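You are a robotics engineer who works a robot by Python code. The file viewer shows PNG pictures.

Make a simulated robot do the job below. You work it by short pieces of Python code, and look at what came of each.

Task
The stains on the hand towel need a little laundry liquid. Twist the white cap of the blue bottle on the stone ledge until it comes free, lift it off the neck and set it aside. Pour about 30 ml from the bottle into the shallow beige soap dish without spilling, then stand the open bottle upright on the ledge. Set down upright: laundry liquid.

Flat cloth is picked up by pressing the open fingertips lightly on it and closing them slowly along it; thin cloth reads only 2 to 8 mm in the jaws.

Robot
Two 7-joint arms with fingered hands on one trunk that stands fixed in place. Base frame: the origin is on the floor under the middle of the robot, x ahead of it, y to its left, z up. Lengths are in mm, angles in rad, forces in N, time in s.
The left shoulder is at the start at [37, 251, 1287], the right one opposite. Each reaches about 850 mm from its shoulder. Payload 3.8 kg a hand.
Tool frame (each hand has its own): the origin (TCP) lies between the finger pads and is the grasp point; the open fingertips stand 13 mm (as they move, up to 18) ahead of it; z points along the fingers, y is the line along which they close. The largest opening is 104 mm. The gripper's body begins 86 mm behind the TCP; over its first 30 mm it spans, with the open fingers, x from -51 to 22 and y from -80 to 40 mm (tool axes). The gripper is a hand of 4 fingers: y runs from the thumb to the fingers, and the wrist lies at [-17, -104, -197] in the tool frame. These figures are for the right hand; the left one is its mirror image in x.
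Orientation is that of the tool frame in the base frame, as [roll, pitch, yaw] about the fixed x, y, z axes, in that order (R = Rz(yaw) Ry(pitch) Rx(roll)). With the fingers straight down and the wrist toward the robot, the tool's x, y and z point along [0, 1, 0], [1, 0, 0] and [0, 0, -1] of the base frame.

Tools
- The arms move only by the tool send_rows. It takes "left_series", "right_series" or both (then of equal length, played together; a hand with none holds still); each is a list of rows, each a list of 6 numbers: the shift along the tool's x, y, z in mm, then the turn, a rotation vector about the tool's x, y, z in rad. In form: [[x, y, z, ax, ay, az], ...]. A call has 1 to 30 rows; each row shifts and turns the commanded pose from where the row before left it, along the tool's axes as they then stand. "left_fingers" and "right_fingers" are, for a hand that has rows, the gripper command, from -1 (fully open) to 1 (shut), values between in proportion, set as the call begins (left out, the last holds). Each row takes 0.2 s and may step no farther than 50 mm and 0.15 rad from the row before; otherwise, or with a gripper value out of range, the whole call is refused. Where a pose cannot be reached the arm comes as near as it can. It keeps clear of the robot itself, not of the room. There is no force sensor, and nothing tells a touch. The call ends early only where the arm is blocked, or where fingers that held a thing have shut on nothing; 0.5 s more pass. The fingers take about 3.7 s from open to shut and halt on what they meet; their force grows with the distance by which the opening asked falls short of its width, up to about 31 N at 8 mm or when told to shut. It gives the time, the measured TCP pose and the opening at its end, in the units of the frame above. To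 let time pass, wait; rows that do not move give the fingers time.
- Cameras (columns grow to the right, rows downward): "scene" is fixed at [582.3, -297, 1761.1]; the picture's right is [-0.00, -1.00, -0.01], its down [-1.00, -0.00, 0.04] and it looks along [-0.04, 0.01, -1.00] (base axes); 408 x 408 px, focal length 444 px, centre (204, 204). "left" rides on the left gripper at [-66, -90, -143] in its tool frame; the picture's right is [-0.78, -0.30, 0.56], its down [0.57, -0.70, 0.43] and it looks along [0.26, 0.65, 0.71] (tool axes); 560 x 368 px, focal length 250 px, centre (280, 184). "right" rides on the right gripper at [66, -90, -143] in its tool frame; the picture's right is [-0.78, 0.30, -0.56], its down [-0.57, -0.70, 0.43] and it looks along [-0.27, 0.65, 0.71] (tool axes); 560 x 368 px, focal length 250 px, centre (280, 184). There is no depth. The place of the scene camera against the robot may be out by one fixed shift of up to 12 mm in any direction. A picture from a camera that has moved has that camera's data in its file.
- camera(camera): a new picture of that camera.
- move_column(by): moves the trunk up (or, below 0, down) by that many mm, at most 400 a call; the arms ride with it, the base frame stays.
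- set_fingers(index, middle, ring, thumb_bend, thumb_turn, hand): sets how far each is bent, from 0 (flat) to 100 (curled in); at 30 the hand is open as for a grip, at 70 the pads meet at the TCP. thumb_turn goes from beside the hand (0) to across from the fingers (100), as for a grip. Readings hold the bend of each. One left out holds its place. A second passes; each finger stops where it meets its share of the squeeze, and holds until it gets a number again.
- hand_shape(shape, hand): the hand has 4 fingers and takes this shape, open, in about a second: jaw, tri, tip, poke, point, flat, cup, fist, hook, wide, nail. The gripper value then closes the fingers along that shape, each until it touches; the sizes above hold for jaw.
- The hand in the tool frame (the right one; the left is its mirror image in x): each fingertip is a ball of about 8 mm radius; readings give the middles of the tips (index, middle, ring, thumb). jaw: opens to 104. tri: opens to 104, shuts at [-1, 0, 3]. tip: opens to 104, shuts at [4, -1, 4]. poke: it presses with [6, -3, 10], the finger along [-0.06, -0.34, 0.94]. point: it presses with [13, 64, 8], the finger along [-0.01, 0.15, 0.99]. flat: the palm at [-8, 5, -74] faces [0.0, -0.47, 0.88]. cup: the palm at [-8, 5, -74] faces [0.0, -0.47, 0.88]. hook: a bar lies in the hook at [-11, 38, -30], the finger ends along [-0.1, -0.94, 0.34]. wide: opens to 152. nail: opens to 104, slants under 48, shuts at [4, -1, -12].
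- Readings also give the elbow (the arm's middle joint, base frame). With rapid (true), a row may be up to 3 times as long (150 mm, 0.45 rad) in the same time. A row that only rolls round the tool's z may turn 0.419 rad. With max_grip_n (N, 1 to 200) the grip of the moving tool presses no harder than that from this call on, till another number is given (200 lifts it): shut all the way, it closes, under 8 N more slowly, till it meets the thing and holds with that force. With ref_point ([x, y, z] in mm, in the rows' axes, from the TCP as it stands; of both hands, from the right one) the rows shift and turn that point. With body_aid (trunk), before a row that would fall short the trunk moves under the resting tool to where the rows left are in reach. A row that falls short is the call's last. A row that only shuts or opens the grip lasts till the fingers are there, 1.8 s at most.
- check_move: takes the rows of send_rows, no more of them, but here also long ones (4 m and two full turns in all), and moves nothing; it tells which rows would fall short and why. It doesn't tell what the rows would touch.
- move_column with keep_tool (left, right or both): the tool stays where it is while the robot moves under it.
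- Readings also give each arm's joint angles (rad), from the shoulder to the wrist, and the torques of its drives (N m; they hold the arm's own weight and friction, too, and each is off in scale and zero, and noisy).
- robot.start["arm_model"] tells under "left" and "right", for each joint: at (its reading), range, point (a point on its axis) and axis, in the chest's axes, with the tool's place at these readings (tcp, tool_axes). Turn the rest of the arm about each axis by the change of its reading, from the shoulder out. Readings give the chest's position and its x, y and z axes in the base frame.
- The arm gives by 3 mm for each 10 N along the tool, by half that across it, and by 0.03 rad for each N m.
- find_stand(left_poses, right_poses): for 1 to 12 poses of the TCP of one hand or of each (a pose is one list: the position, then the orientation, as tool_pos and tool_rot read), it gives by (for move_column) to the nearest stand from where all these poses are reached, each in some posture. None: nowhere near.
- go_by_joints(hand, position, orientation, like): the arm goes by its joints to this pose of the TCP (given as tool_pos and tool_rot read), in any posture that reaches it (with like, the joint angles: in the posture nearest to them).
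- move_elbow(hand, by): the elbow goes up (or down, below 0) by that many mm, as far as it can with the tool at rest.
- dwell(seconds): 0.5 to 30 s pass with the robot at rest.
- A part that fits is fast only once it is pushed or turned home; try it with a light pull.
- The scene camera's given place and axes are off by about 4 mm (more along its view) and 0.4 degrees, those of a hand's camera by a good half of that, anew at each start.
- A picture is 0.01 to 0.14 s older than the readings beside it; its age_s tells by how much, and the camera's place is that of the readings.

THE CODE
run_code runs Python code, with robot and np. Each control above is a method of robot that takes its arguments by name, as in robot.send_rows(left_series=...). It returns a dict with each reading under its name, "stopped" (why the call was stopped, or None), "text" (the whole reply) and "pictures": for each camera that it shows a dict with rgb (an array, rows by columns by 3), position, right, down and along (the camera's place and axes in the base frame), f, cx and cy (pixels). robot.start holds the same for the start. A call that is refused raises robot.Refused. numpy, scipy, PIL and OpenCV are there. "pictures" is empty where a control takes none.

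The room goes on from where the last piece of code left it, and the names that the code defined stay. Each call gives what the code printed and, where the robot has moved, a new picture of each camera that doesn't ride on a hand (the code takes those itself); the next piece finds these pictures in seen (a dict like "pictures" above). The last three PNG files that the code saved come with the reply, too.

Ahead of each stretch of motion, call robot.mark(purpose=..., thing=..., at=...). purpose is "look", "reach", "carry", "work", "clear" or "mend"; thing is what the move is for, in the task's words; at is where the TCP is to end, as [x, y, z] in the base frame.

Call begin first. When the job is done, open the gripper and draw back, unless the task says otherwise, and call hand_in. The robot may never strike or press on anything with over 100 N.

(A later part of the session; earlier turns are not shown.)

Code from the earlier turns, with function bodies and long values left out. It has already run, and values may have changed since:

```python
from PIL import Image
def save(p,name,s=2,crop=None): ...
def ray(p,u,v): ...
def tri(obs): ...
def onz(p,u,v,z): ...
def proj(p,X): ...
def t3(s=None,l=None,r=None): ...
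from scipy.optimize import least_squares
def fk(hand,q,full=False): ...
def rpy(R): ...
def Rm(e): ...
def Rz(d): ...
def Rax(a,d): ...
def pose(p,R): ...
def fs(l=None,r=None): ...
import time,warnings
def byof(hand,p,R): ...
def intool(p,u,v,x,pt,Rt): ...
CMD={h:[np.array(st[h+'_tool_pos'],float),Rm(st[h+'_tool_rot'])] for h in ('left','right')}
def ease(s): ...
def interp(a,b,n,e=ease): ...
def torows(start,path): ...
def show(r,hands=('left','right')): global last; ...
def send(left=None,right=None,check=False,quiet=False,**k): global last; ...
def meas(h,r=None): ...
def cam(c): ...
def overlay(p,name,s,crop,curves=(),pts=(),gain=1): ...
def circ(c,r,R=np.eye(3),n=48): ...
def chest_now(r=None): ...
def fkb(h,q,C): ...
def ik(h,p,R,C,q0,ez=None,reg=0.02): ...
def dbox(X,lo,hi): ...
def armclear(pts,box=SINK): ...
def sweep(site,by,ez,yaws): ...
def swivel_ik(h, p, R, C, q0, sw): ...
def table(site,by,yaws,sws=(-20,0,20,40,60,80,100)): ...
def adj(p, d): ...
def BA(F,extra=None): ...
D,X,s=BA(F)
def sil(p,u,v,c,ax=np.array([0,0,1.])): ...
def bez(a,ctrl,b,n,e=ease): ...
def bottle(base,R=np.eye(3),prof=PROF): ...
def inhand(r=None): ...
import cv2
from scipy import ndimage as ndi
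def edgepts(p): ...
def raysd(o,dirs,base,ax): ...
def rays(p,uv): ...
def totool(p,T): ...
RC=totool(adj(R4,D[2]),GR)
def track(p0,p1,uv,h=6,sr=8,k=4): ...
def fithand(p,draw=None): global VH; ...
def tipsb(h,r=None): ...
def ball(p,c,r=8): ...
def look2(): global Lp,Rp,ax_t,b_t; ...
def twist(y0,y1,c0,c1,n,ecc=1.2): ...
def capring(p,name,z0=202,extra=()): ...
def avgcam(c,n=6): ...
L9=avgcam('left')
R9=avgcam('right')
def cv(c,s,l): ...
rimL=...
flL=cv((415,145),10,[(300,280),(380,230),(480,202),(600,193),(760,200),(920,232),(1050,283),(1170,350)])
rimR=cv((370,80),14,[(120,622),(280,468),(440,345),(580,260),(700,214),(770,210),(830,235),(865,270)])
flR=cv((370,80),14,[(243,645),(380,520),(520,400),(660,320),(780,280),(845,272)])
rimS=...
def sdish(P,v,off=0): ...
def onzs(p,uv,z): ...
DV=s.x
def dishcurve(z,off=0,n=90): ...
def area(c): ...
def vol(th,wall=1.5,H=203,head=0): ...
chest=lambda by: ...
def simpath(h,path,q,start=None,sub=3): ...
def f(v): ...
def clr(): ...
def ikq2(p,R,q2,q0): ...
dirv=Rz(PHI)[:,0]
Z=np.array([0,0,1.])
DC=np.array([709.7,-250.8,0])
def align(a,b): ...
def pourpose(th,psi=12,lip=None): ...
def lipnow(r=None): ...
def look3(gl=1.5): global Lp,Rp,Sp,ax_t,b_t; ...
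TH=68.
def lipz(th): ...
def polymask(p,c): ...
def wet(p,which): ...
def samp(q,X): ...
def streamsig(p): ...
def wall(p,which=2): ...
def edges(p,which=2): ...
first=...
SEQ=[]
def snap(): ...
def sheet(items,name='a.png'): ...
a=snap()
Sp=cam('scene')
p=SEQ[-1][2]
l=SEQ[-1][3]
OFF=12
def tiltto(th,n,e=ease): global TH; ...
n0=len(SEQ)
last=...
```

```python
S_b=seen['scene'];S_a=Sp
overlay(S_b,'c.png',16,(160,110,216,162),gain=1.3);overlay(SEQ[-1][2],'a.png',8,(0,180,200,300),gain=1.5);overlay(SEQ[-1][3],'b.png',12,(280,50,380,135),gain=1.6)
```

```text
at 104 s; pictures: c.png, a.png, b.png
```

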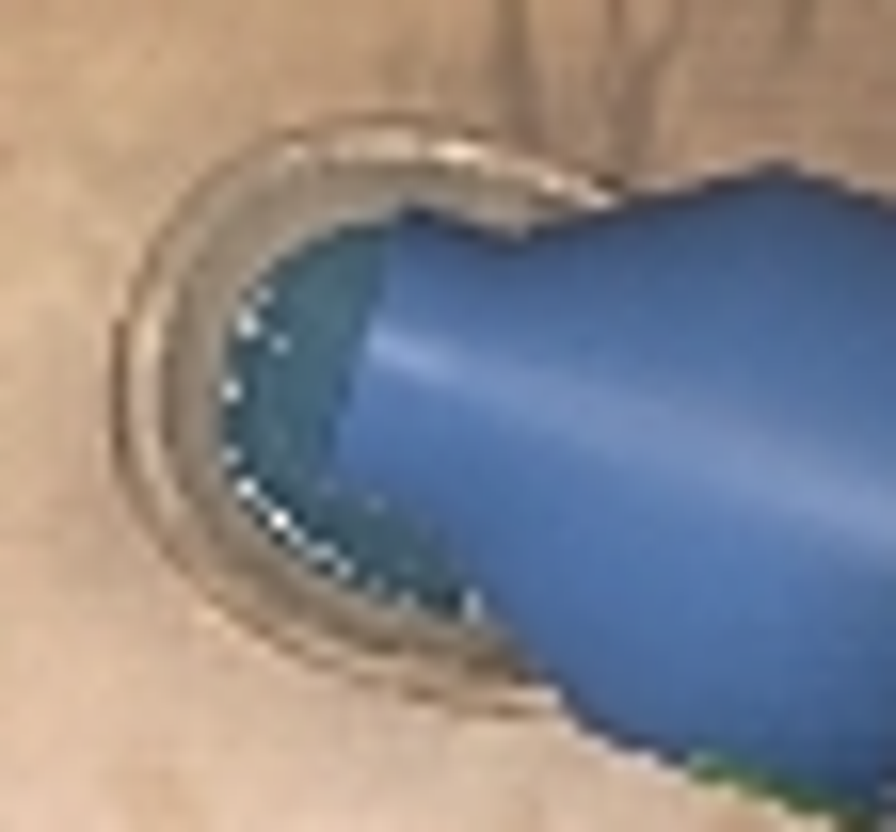

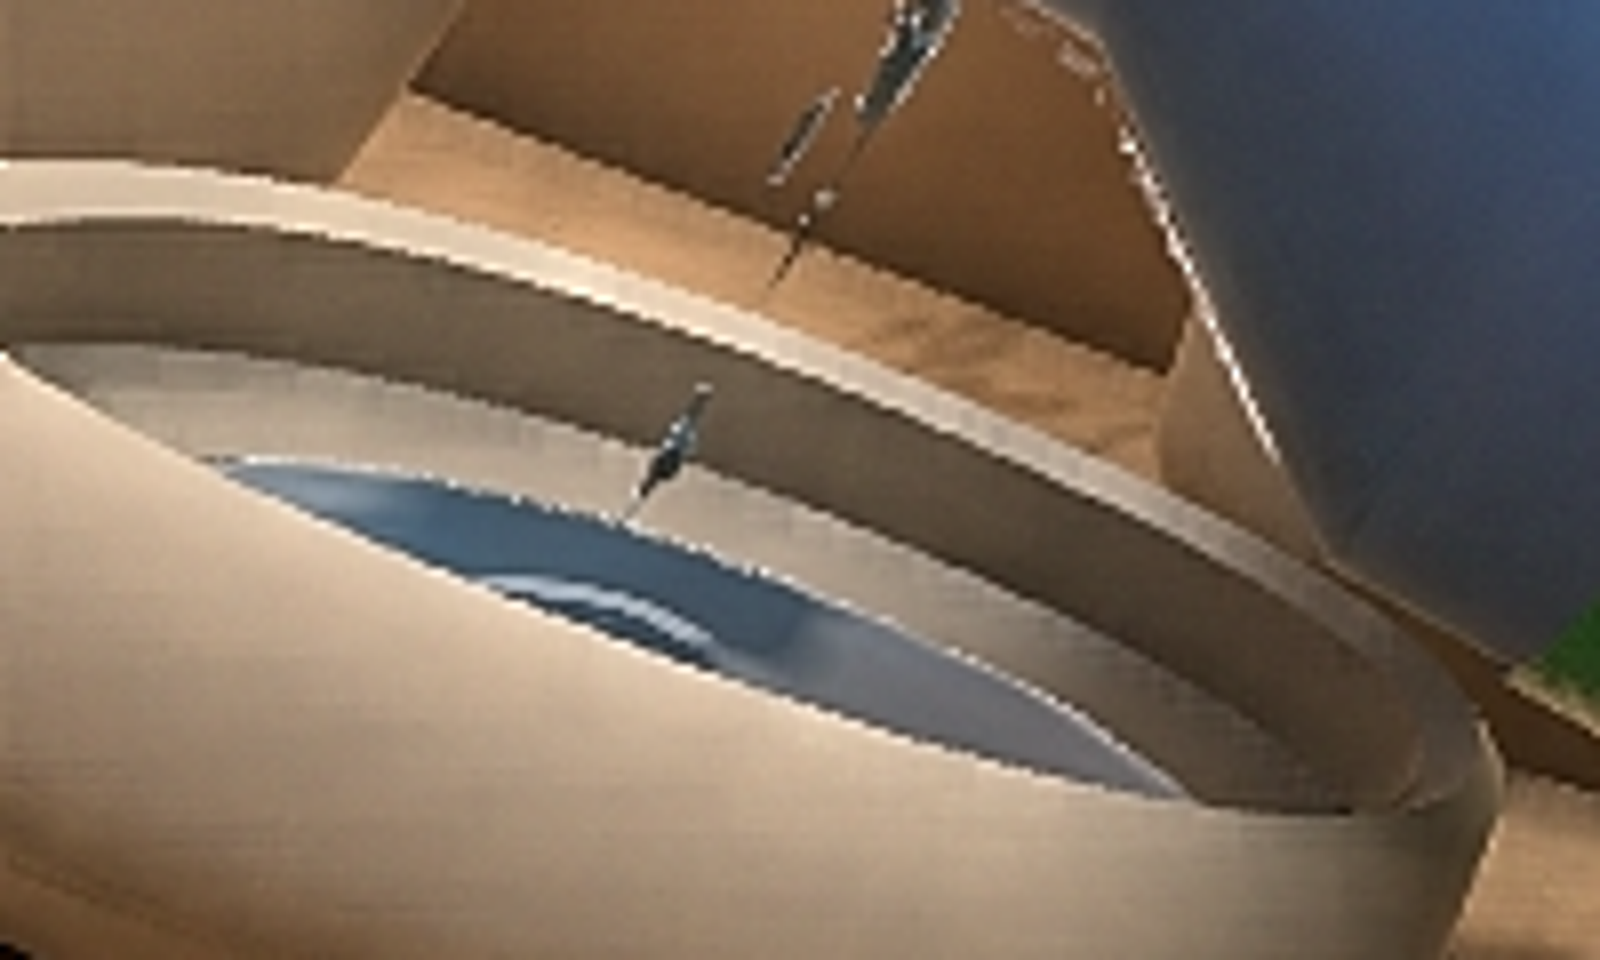

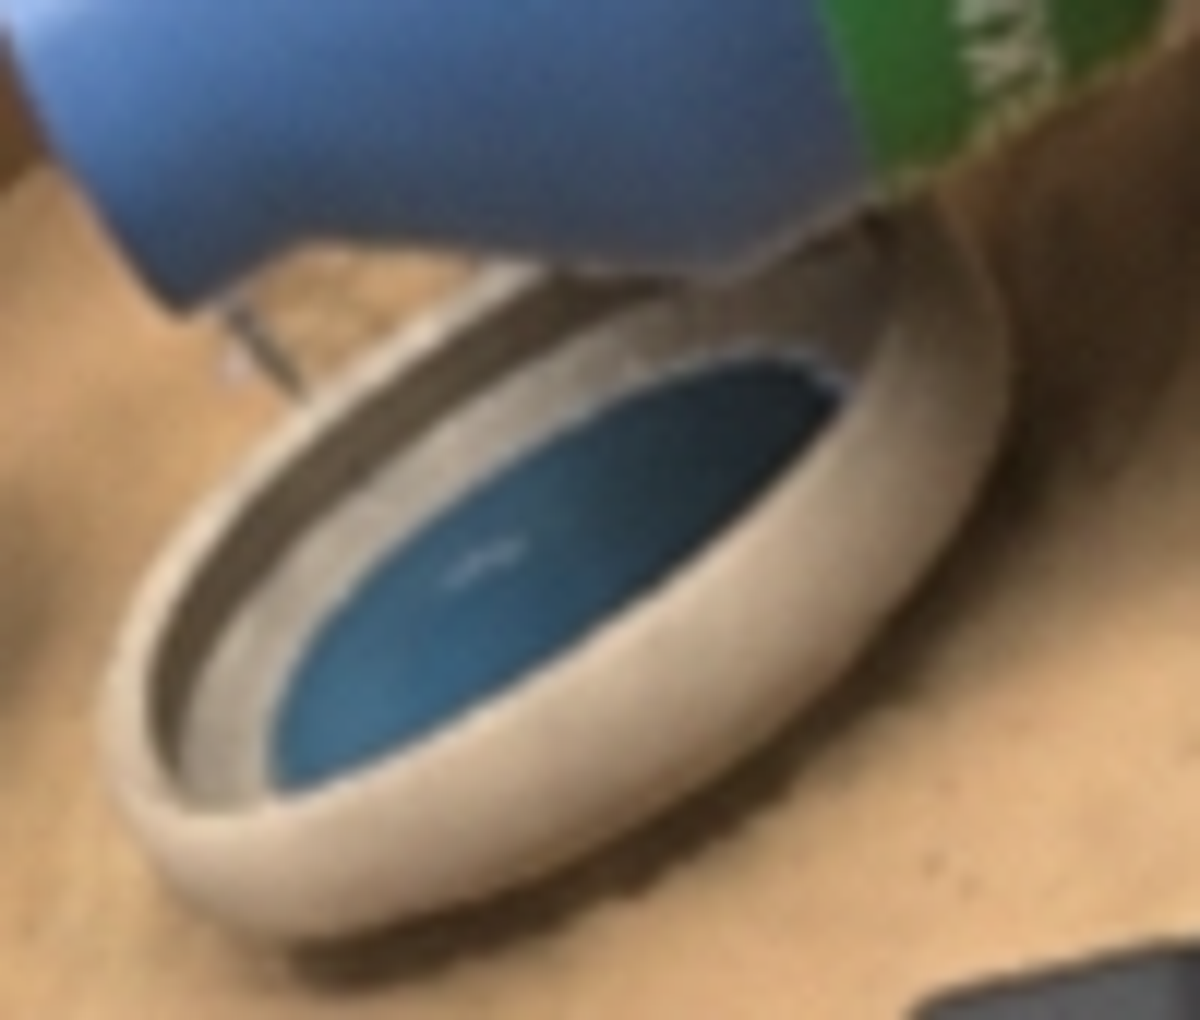

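```python
Rb,Lb=SEQ[-1][2],SEQ[-1][3];Ra_,La_=SEQ[3][2],SEQ[3][3]
obs=[
 (adj(L9,D[1]),dict(rim=rimL[:13]+rimL[-1:],cre=flL),1),
 (adj(R9,D[2]),dict(rim=rimR,cre=flR),1),
 (adj(S_b,D[0]),dict(rim=rimS,pool=cv((160,110),16,[(390,213),(310,243),(250,305),(222,385),(228,465),(270,530),(340,578),(420,608),(470,620)]),
      pud=cv((160,110),16,[(490,248),(430,285),(375,345),(342,420),(350,500),(390,575),(450,607),(540,617)])),.6),
 (adj(Rb,D[2]),dict(rim=cv((0,180),8,[(10,227),(130,219),(300,233),(500,272),(700,332),(900,413),(1100,512),(1280,613),(1380,683),(1420,740)]),
      cre=cv((0,180),8,[(30,345),(130,343),(300,360),(500,403),(750,485),(950,572),(1150,678),(1280,760),(1335,805)]),
      pool=cv((0,180),8,[(215,461),(330,466),(480,488),(620,522),(760,572),(900,630),(1070,708),(1185,793)])),1.5),
 (adj(Lb,D[1]),dict(rim=cv((280,50),12,[(150,730),(150,650),(200,555),(290,460),(400,372),(520,290)]),cre=cv((280,50),12,[(182,760),(188,690),(240,595),(330,505),(440,418),(560,340),(660,298)]),
      pool=cv((280,50),12,[(278,790),(272,730),(305,650),(380,565),(480,482),(590,412),(700,365),(780,355),(835,385)]),
      pud=cv((275,35),10,[(420,750),(400,690),(420,610),(480,545),(560,495),(640,463),(710,462),(748,487)]),
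      p0=cv((275,35),10,[(508,650),(520,615),(560,585),(605,577),(622,592),(605,625),(565,652),(525,660)])),1),
 (adj(Ra_,D[2]),dict(rim=cv((0,150),7,[(10,315),(200,352),(400,415),(600,490),(800,580),(960,668),(1050,740)]),cre=cv((0,150),7,[(10,433),(200,470),(400,533),(600,610),(800,705),(950,795)]),
      pud=cv((0,150),7,[(240,647),(350,650),(460,660),(560,688),(660,725),(740,768),(810,812)])),1.5)]
def f(v):
    o=[(v[2]-638.5)/.5]
    for i,(p,ob,w) in enumerate(obs):
        sh=v[21+2*i:23+2*i];q=adj(p,np.r_[sh,0,0,0,0]);o+=list(sh/1.5)
        o+=list(w*sdish(onzs(q,ob['rim'],v[2]),v)/.5)
        if 'cre' in ob:o+=list(w*sdish(onzs(q,ob['cre'],v[2]-v[7]),v,v[8])/.5)
        if 'pool' in ob:
            u=v.copy();u[3]=v[10];u[4]=v[11];o+=list(w*sdish(onzs(q,ob['pool'],v[2]-v[9]),u)/.7)
        if 'pud' in ob:o+=list(w*(np.linalg.norm(onzs(q,ob['pud'],v[2]-v[12])[:,:2]-v[13:15],axis=1)-v[15])/1.2)
    return o+list(v[16:21])
s=least_squares(f,np.r_[DV[:9],14,38,30,15,708,-257,28,np.zeros(5+2*len(obs))],loss='soft_l1');v=s.x;DV2=v
print('dish',v[:7].round(2),'\ncrease depth,off',v[7:9].round(2),'\npool depth,a,b',v[9:12].round(2),'\npuddle depth,c,r',v[12:16].round(2),'\nshifts',v[21:].round(1),s.fun.std())
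qL=adj(obs[4][0],np.r_[v[29:31],0,0,0,0])
for dz in (12,15,17,19,21):
    P_=onzs(qL,obs[4][1]['p0'],v[2]-dz);print(dz,P_.mean(0).round(1),np.linalg.norm(P_-P_.mean(0),axis=1).round(1))
```

```text
dish [ 709.11 -249.75  638.64   46.96   37.31   65.8     2.35] 
crease depth,off [10.92  2.45] 
pool depth,a,b [14.22 37.36 30.13] 
puddle depth,c,r [  15.11  706.52 -258.91   27.49] 
shifts [ 2.1  0.2 -1.2  0.7 -1.1  0.5 -0.4  0.4  0.3  0.5 -0.2  0.5] 1.7675350346910836
12 [ 700.1 -256.1  626.6] [8.4 8.7 7.9 7.7 8.6 8.2 7.1 7.3]
15 [ 704.8 -257.   623.6] [8.5 8.9 8.  7.8 8.8 8.4 7.2 7.4]
17 [ 707.9 -257.7  621.6] [8.6 9.  8.1 7.9 8.9 8.5 7.2 7.5]
19 [ 711.1 -258.3  619.6] [8.7 9.1 8.1 8.  9.  8.5 7.3 7.6]
21 [ 714.2 -258.9  617.6] [8.8 9.1 8.2 8.1 9.  8.6 7.4 7.7]
at 104 s; pictures: none, as the robot has not moved
```

```python
DV=DV2.copy();ZR=DV[2]
dep=np.r_[np.arange(-4,16.2,.05)]
def ab(d):
    if d<=10.92:return DV[3]+2.45*d/10.92,DV[4]+2.45*d/10.92
    rho=max((17.5-d)/6.58,0)**(1/2.47);return (DV[3]+2.45)*rho,(DV[4]+2.45)*rho
def ring(d,n=360):
    a,b=ab(d);t=np.linspace(0,2*np.pi,n,endpoint=False);e=2/DV[6]
    return np.stack([a*np.sign(np.cos(t))*np.abs(np.cos(t))**e,b*np.sign(np.sin(t))*np.abs(np.sin(t))**e,0*t],1)@Rz(DV[5]).T+[DV[0],DV[1],ZR-d]
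dd=np.arange(17.5,-.01,-.05);VV=np.cumsum([area(ring(d,90)) for d in dd])*.05/1000
def ml(d):return float(np.interp(-d,-dd,VV))
print([(d,round(ml(d),1)) for d in (16,15,14.2,13,12,11,10.5,10,9.5,9,0)])
r0=ring(0);idx=np.where((r0[:,0]>725)&(r0[:,1]<-222)&(r0[:,1]>-272))[0];idx=idx[np.argsort(-r0[idx,1])]
GX=np.stack([ring(d)[idx] for d in dep])
def level(p,which=2):
    q=adj(p,D[which]);sh=np.zeros(3)
    for it in range(2):
        W=samp(q,GX+sh);g=ndi.gaussian_filter1d(np.median(W[...,0],1),4,order=1);sh=sh-Z*dep[np.argmin(np.where(dep<3.5,g,0))]
    W=samp(q,GX+sh);out=[]
    for part in np.array_split(np.arange(len(idx)),5):
        c=W[:,part].mean(1);b=(c[:,2]-.74*c[:,0]);g=ndi.gaussian_filter1d(b,4,order=1)*(dep>3);out.append(round(float(dep[np.argmax(g)]),2))
    return float(np.median(out)),out,W
for it in SEQ[-2:]:
    for p,w in ((it[2],2),(it[3],1)):
        t0=time.time();d,o,_=level(p,w);print(it[1],d,o,round(ml(d),1),round(time.time()-t0,3))
```

```text
[(16, 1.7), (15, 4.2), (14.2, 6.9), (13, 12.0), (12, 17.3), (11, 23.3), (10.5, 26.6), (10, 29.8), (9.5, 33.0), (9, 36.2), (0, 91.1)]
102.5 14.95 [15.15, 15.1, 14.95, 10.85, 14.2] 4.3 0.01
102.5 15.05 [15.2, 15.1, 15.05, 14.9, 13.65] 4.0 0.008
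103.7 13.95 [14.1, 14.1, 13.95, 13.95, 13.95] 7.9 0.008
103.7 14.7 [14.6, 14.7, 14.7, 14.8, 14.8] 5.1 0.008
at 104 s; pictures: none, as the robot has not moved
```

```python
n0=len(SEQ);HIST=[]
def rd():
    snap();d,o,_=level(SEQ[-1][2]);d2=level(SEQ[-1][3],1)[0];HIST.append((last['t'],d));print(last['t'],d,o,round(ml(d),1),'left',d2,round(ml(d2),1));return d
d=rd()
if d>12.8:
    tiltto(84.2,4);d=rd()
    for i in range(4):
        if d<12.4:break
        last=robot.dwell(seconds=0.5);d=rd()
sheet([SEQ[n0],SEQ[-2],SEQ[-1]])
```

```text
103.7 12.75 [12.95, 13.45, 11.05, 12.75, 12.75] 13.3 left 13.75 8.7
at 108 s; pictures: a.png
```

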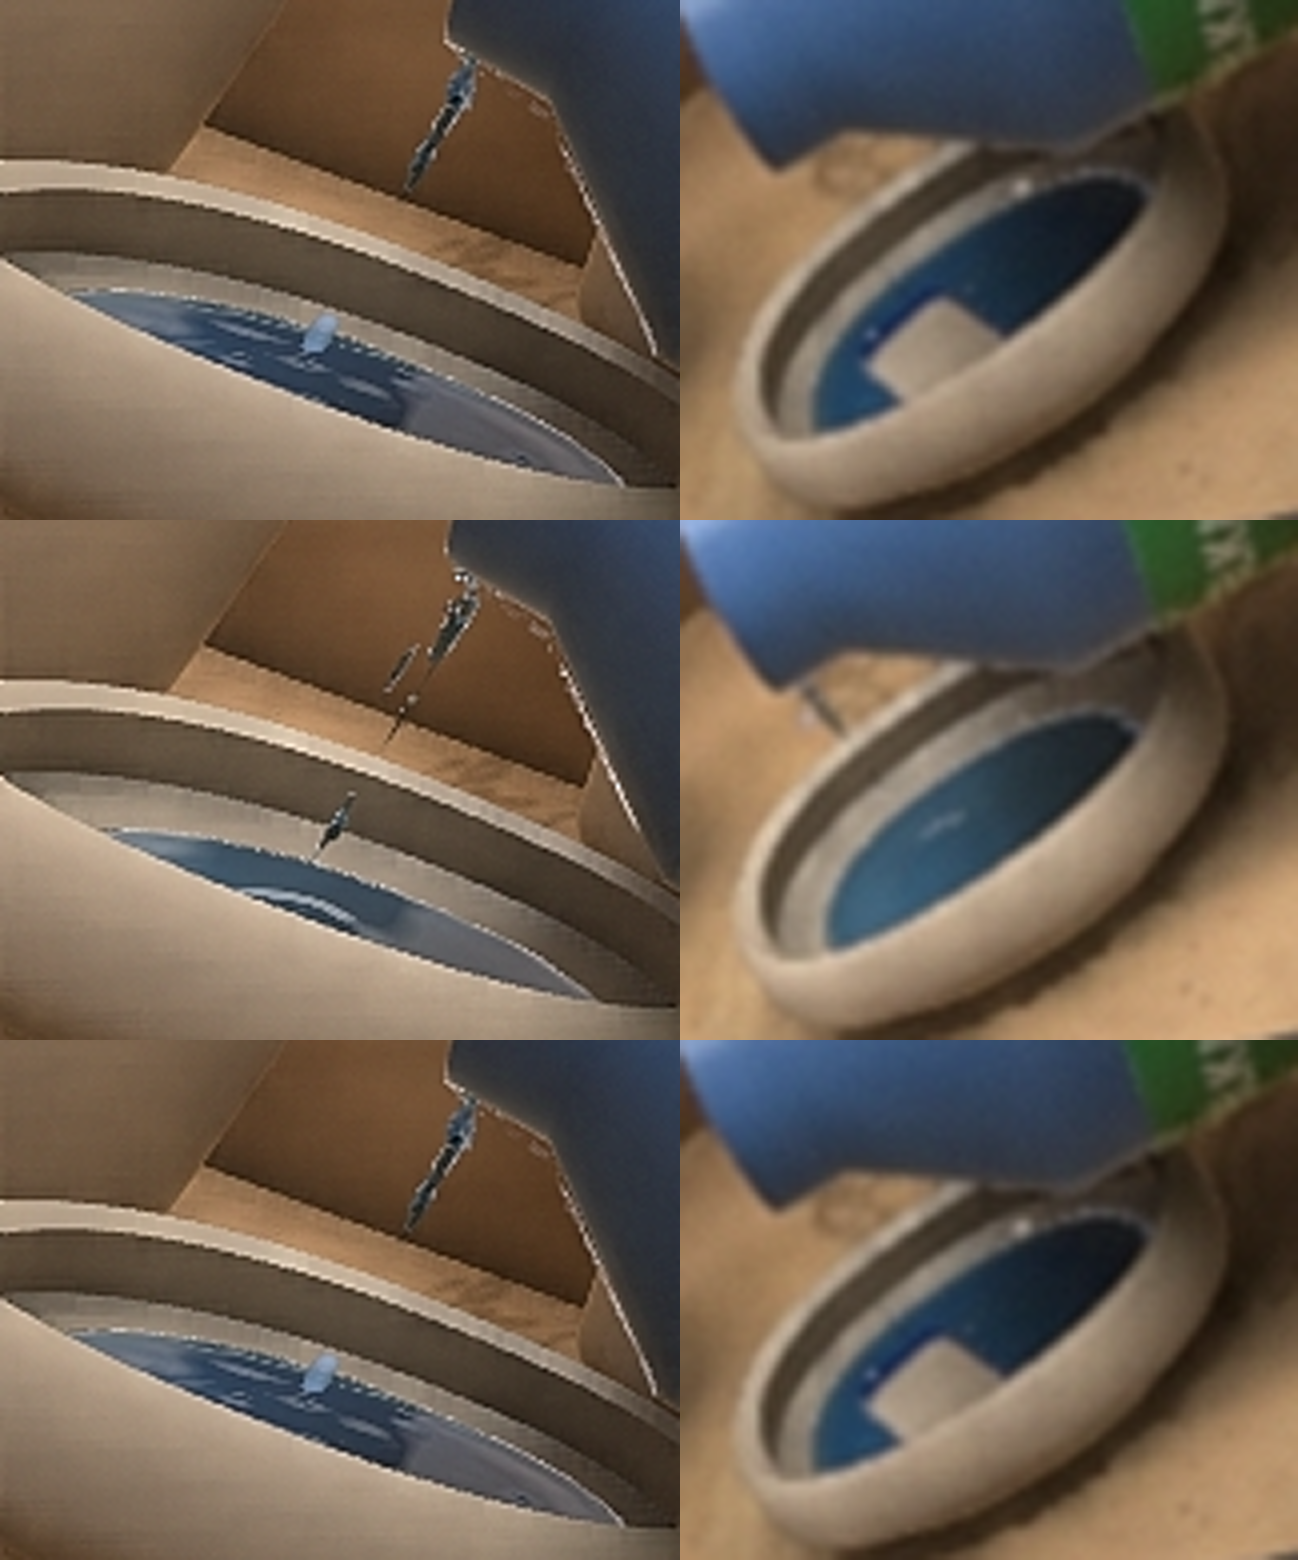

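```python
n0=len(SEQ);HIST=[];RS=[]
def rq():
    p=cam('right');d,o,_=level(p);RS.append((last['t'],p));HIST.append((last['t'],ml(d)));print(last['t'],d,o,round(ml(d),1));return ml(d)
tiltto(84.15,4);v_=rq();t_start=last['t']
while True:
    H=np.array(HIST);g=H[H[:,1]<23.5]
    if len(g)==0:g=H[:1]
    rate=np.clip(np.polyfit(g[:,0],g[:,1],1)[0],1.0,3.0) if len(g)>=3 else 1.6
    first23=H[np.argmax(H[:,1]>=21.5)] if (H[:,1]>=21.5).any() else H[-1]
    pred=first23[1]+rate*(last['t']-first23[0])
    if v_>=28.3 or pred>=30.5 or last['t']-t_start>12:break
    last=robot.dwell(seconds=0.5);v_=rq()
print('stop',v_,pred,rate)
tiltto(78,5,e=lambda s:1-(1-s)**1.4);rq()
snap();Sp=cam('scene')
overlay(SEQ[-1][2],'a.png',7,(0,150,220,310),gain=1.5);overlay(SEQ[-1][3],'b.png',9,(270,30,400,145),gain=1.6);overlay(RS[-2][1],'c.png',7,(0,150,220,310),gain=1.5)
```

```text
t 109.1 cmd 84.15 meas 83.97 lip [ 715.5 -238.4  681.6]
109.1 12.3 [12.45, 12.65, 10.95, 10.85, 12.3] 15.6
110.0 12.2 [12.25, 12.25, 12.2, 10.9, 12.1] 16.2
110.8 12.05 [12.25, 12.2, 11.0, 12.05, 12.05] 17.0
111.7 12.05 [12.25, 11.0, 12.2, 10.9, 12.05] 17.0
112.5 12.05 [12.25, 11.0, 12.2, 10.9, 12.05] 17.0
113.3 12.1 [12.3, 12.25, 11.0, 10.95, 12.1] 16.7
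114.2 11.0 [12.25, 11.0, 11.0, 10.9, 12.05] 23.3
114.7 11.0 [12.25, 11.0, 11.0, 10.9, 12.05] 23.3
115.2 11.0 [12.25, 11.0, 11.0, 10.9, 12.05] 23.3
115.8 12.05 [12.3, 12.2, 11.0, 10.9, 12.05] 17.0
116.3 12.05 [12.3, 12.25, 11.0, 10.9, 12.05] 17.0
116.8 12.05 [12.3, 12.2, 10.95, 10.9, 12.05] 17.0
117.3 11.05 [12.3, 11.05, 11.0, 10.95, 12.1] 23.0
117.8 12.05 [12.3, 12.2, 11.0, 10.9, 12.05] 17.0
118.3 12.05 [12.3, 12.2, 11.0, 10.9, 12.05] 17.0
118.8 12.05 [12.3, 12.2, 11.0, 10.9, 12.05] 17.0
119.3 11.0 [12.3, 11.0, 11.0, 10.9, 12.05] 23.3
119.8 12.05 [12.3, 12.2, 11.0, 10.9, 12.05] 17.0
120.3 11.0 [12.25, 11.0, 11.0, 10.9, 12.05] 23.3
120.8 12.05 [12.3, 12.2, 11.0, 10.9, 12.05] 17.0
121.4 12.05 [12.3, 12.2, 11.0, 10.9, 12.05] 17.0
stop 16.986934568708044 30.535374049801142 1.0
t 122.9 cmd 78 meas 77.9 lip [ 714.1 -237.8  694.4]
122.9 12.35 [12.35, 11.05, 12.95, 12.8, 12.1] 15.3
at 124 s; pictures: scene, a.png, b.png, c.png
```

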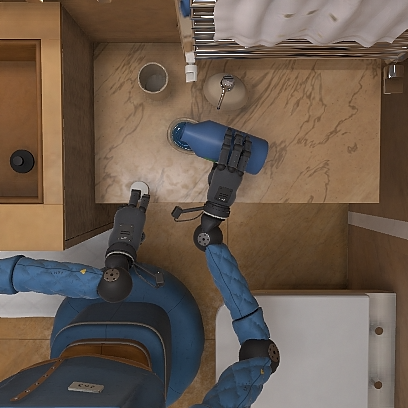

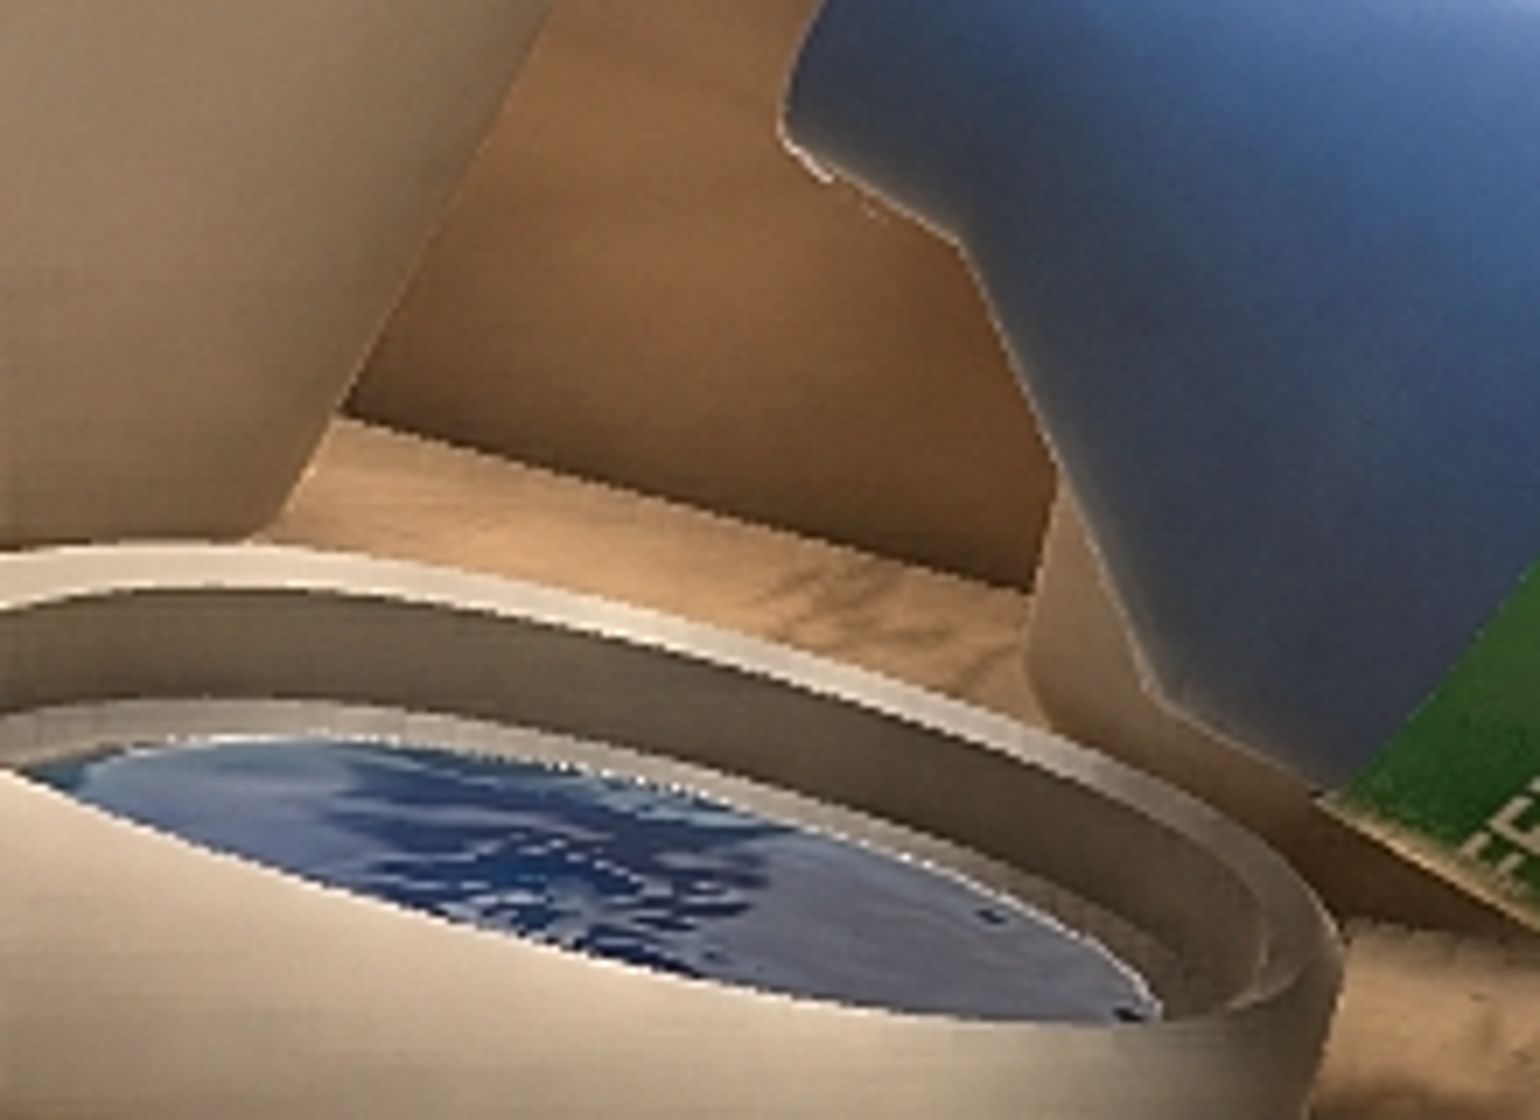

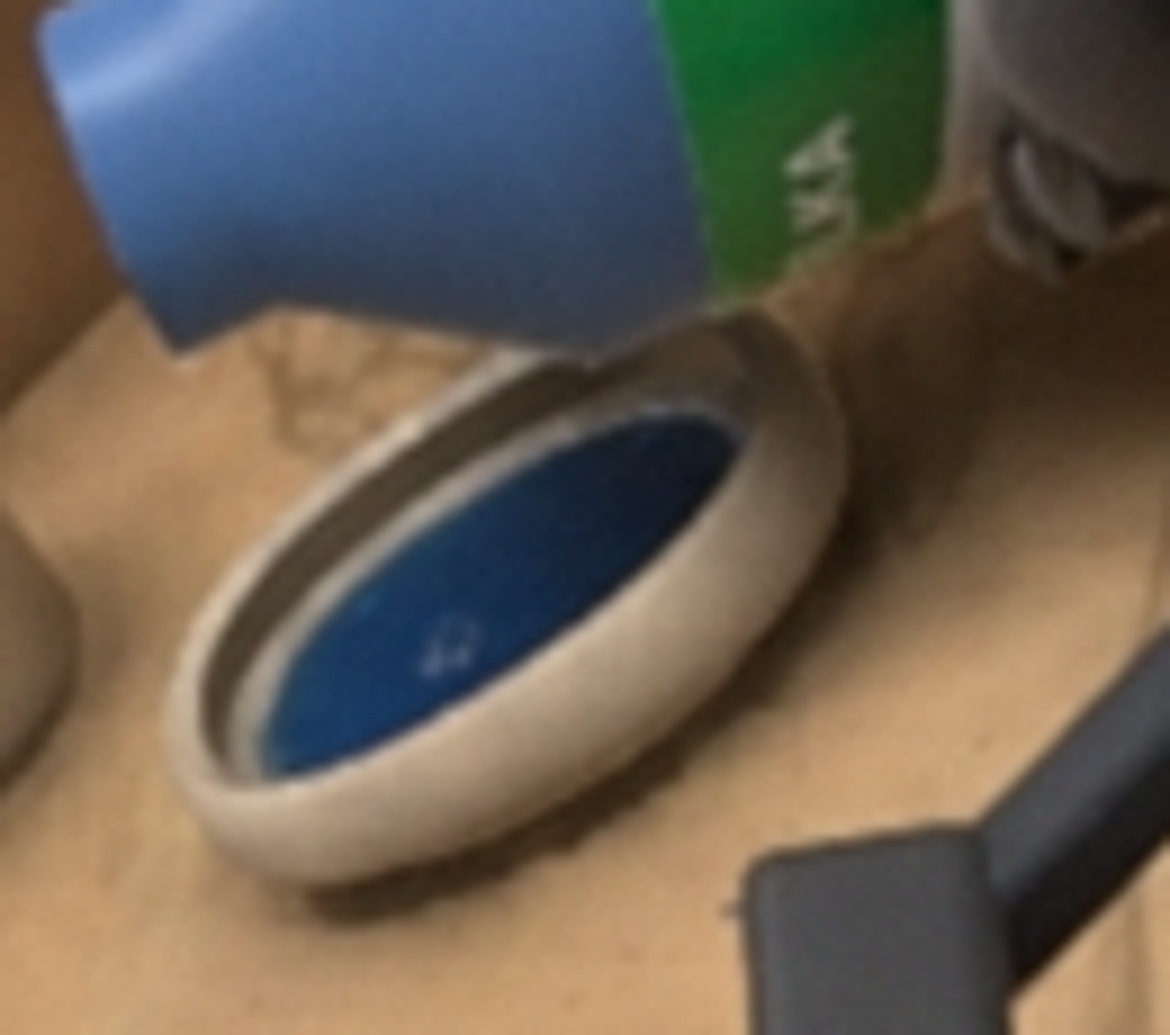

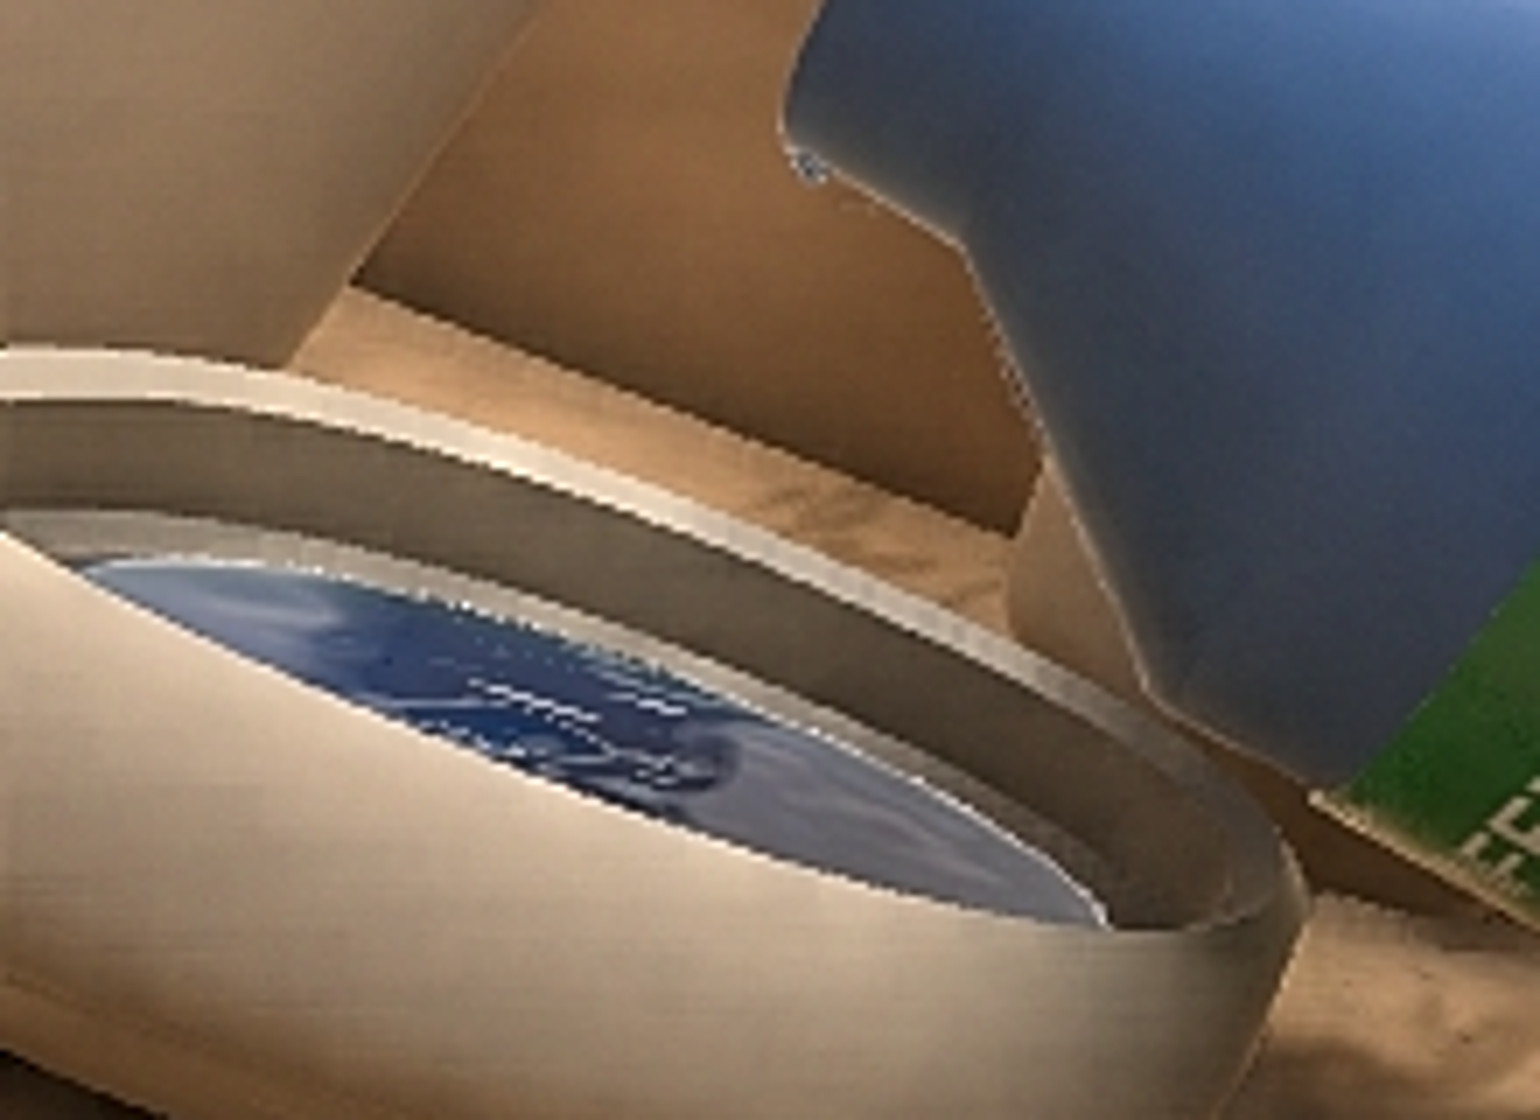

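```python
Rc=avgcam('right',4);Lc=avgcam('left',4);Sc=avgcam('scene',4)
overlay(Rc,'r.png',2,(0,0,560,368),gain=1.7);overlay(Lc,'l.png',4,(250,0,560,230),gain=1.7);overlay(Sc,'s.png',9,(150,95,290,195),gain=1.3)
# true tilt: turn of the camera from the far background, plus the bottle in the hand
ref=SEQ[3][2];g0=cv2.cvtColor(ref['rgb'],cv2.COLOR_RGB2GRAY);m=np.zeros_like(g0);m[5:110,215:440]=1
pts0=cv2.goodFeaturesToTrack(g0,200,.01,4,mask=m)
def truetilt(p):
    b,a=fithand(p);q=adj(p,D[2]);A=np.stack([q['right'],q['down'],q['along']],1)@np.stack([RC['right'],RC['down'],RC['along']]);return np.degrees(np.arccos((A@a)[2])).round(2)
for name,p in [('82.3',first[0]),('97.8',SEQ[0][2]),('101',SEQ[3][2]),('102.5',SEQ[4][2]),('103.7',SEQ[5][2]),('107.5',SEQ[6][2]),('109.1',RS[0][1]),('111.7',RS[3][1]),('121',RS[-2][1])]:
    g1=cv2.cvtColor(p['rgb'],cv2.COLOR_RGB2GRAY);g1=np.clip(g1*(g0[m>0].mean()/g1[m>0].mean()),0,255).astype(np.uint8);p1,ok,_=cv2.calcOpticalFlowPyrLK(g0,g1,pts0,None,winSize=(15,15))
    M,_=cv2.estimateAffinePartial2D(pts0[ok[:,0]>0],p1[ok[:,0]>0],ransacReprojThreshold=.6)
    print(name,truetilt(p),'image turn',np.degrees(np.arctan2(M[1,0],M[0,0])).round(2))
```

```text
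in hand base [-96.3  -1.4  -4.1] axis deg (y,z) [0.99 2.52] spin -0.8 top [124.4   2.5   5.7] n 142 5 rms 0.25
82.3 82.51 image turn -0.94
in hand base [-96.4  -1.4  -4.1] axis deg (y,z) [1.03 2.62] spin -0.8 top [124.3   2.6   6. ] n 152 5 rms 0.26
97.8 83.44 image turn 0.04
in hand base [-96.4  -1.4  -4.1] axis deg (y,z) [1.01 2.57] spin -0.8 top [124.4   2.5   5.8] n 150 5 rms 0.24
101 83.44 image turn 0.0
in hand base [-96.4  -1.4  -4.2] axis deg (y,z) [0.99 2.62] spin -0.8 top [124.4   2.5   5.9] n 153 5 rms 0.25
102.5 83.94 image turn -0.46
in hand base [-96.3  -1.3  -4.2] axis deg (y,z) [0.96 2.6 ] spin -0.8 top [124.4   2.4   5.9] n 148 5 rms 0.25
103.7 83.95 image turn -0.27
in hand base [-96.4  -1.3  -4.2] axis deg (y,z) [0.97 2.61] spin -0.8 top [124.4   2.4   5.9] n 151 5 rms 0.24
107.5 83.94 image turn -0.44
in hand base [-96.4  -1.3  -4.2] axis deg (y,z) [0.98 2.64] spin -0.9 top [124.3   2.5   6. ] n 150 5 rms 0.25
109.1 84.25 image turn 0.14
in hand base [-96.4  -1.3  -4.2] axis deg (y,z) [0.98 2.63] spin -0.8 top [124.4   2.5   5.9] n 151 5 rms 0.25
111.7 84.24 image turn 0.08
in hand base [-96.4  -1.3  -4.2] axis deg (y,z) [0.98 2.63] spin -0.8 top [124.4   2.5   5.9] n 150 5 rms 0.25
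121 84.23 image turn 0.24
at 130 s; pictures: r.png, l.png, s.png
```

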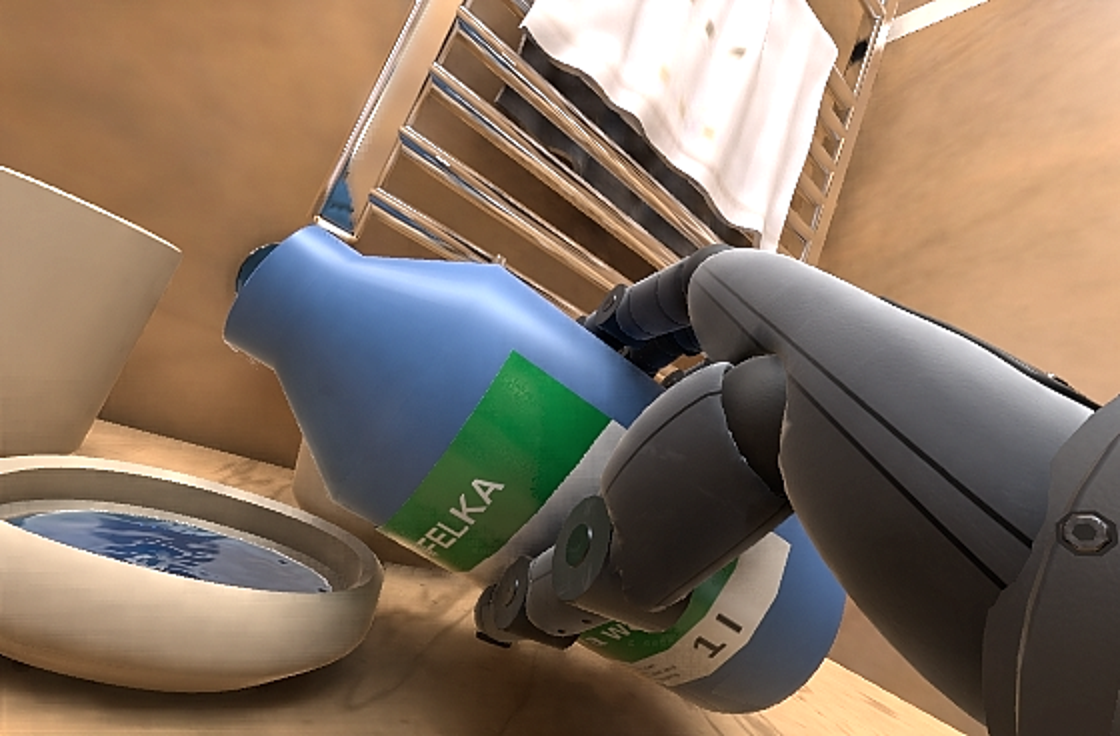

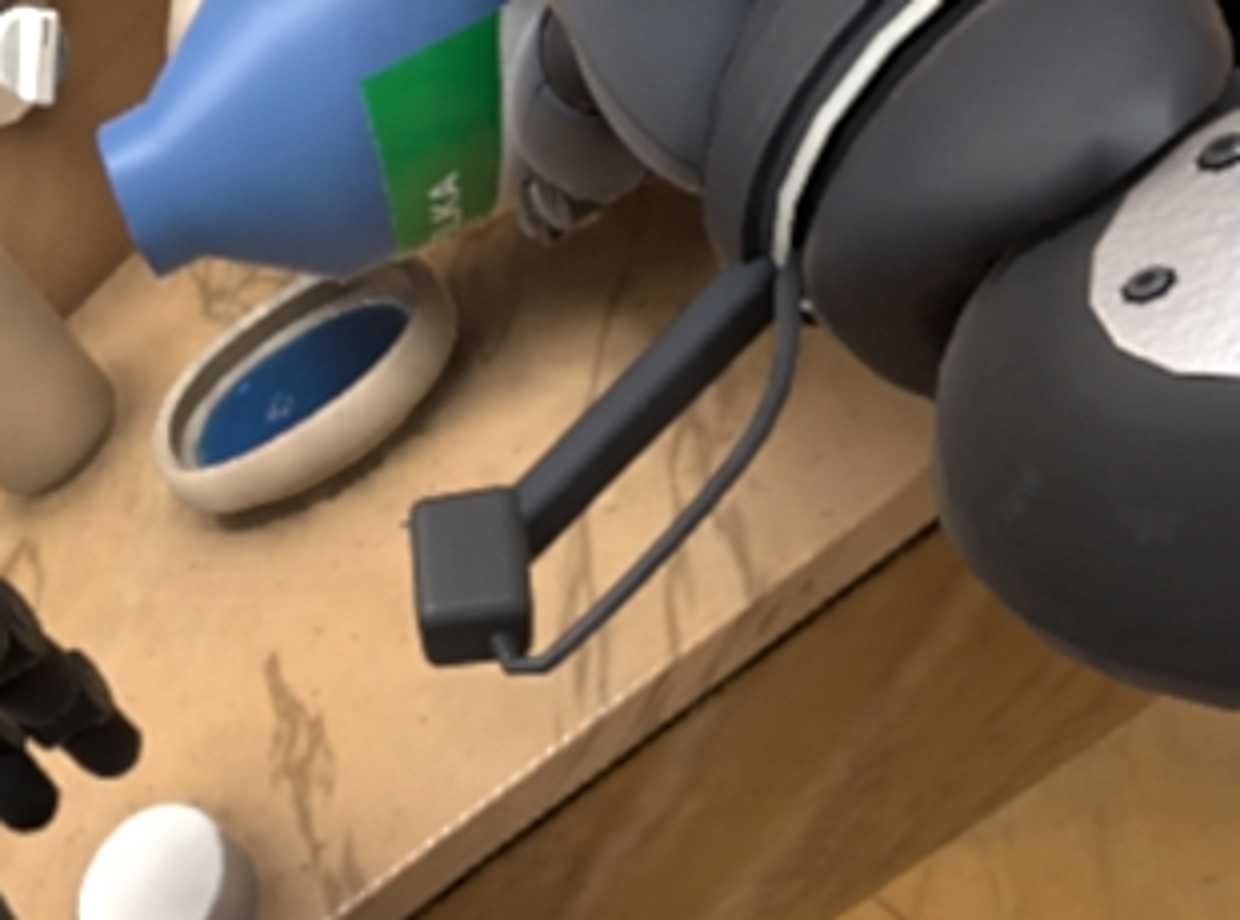

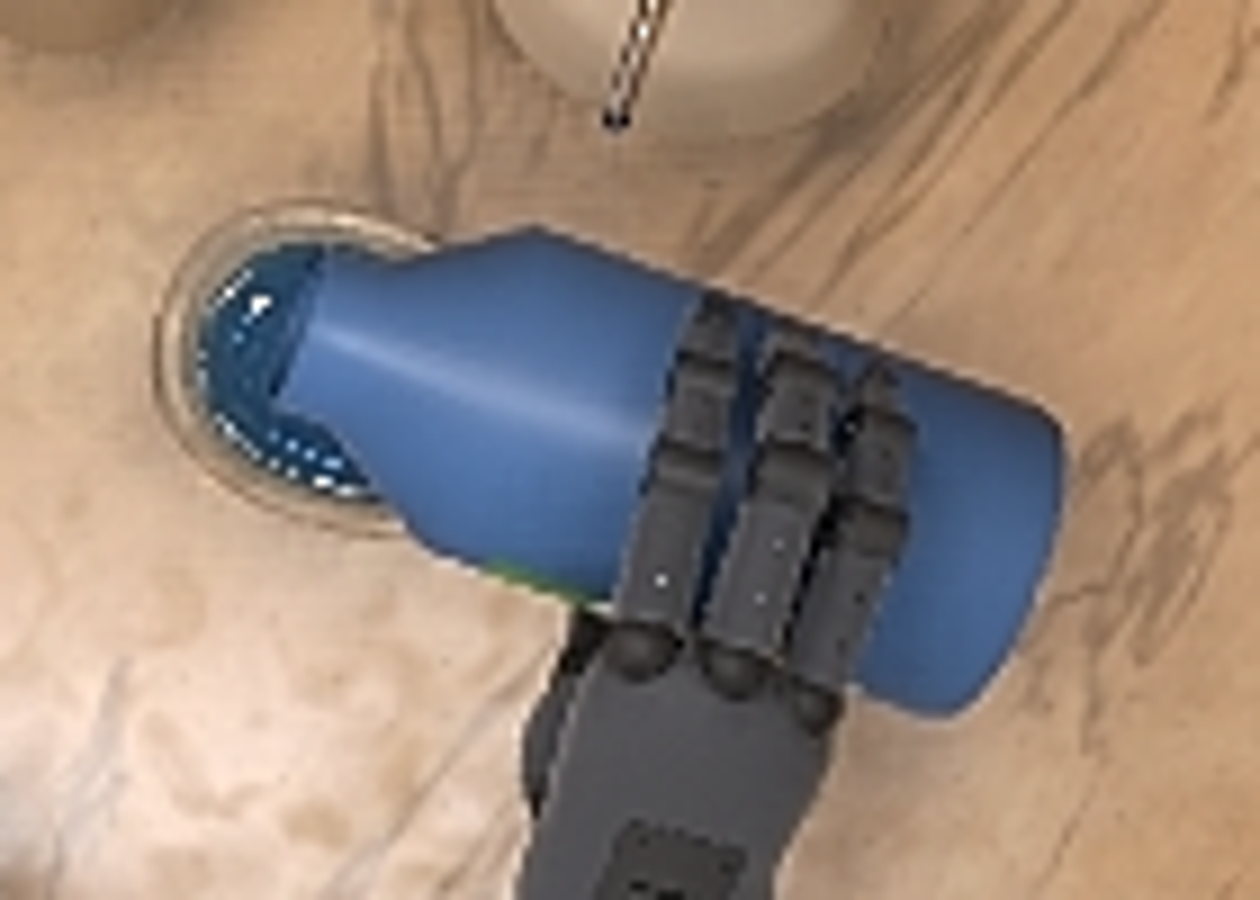

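```python
overlay(Sc,'c.png',20,(160,110,216,162),gain=1.3);overlay(Rc,'a.png',8,(0,215,200,315),gain=1.5);overlay(Lc,'b.png',12,(280,50,380,135),gain=1.6)
```

```text
at 130 s; pictures: c.png, a.png, b.png
```

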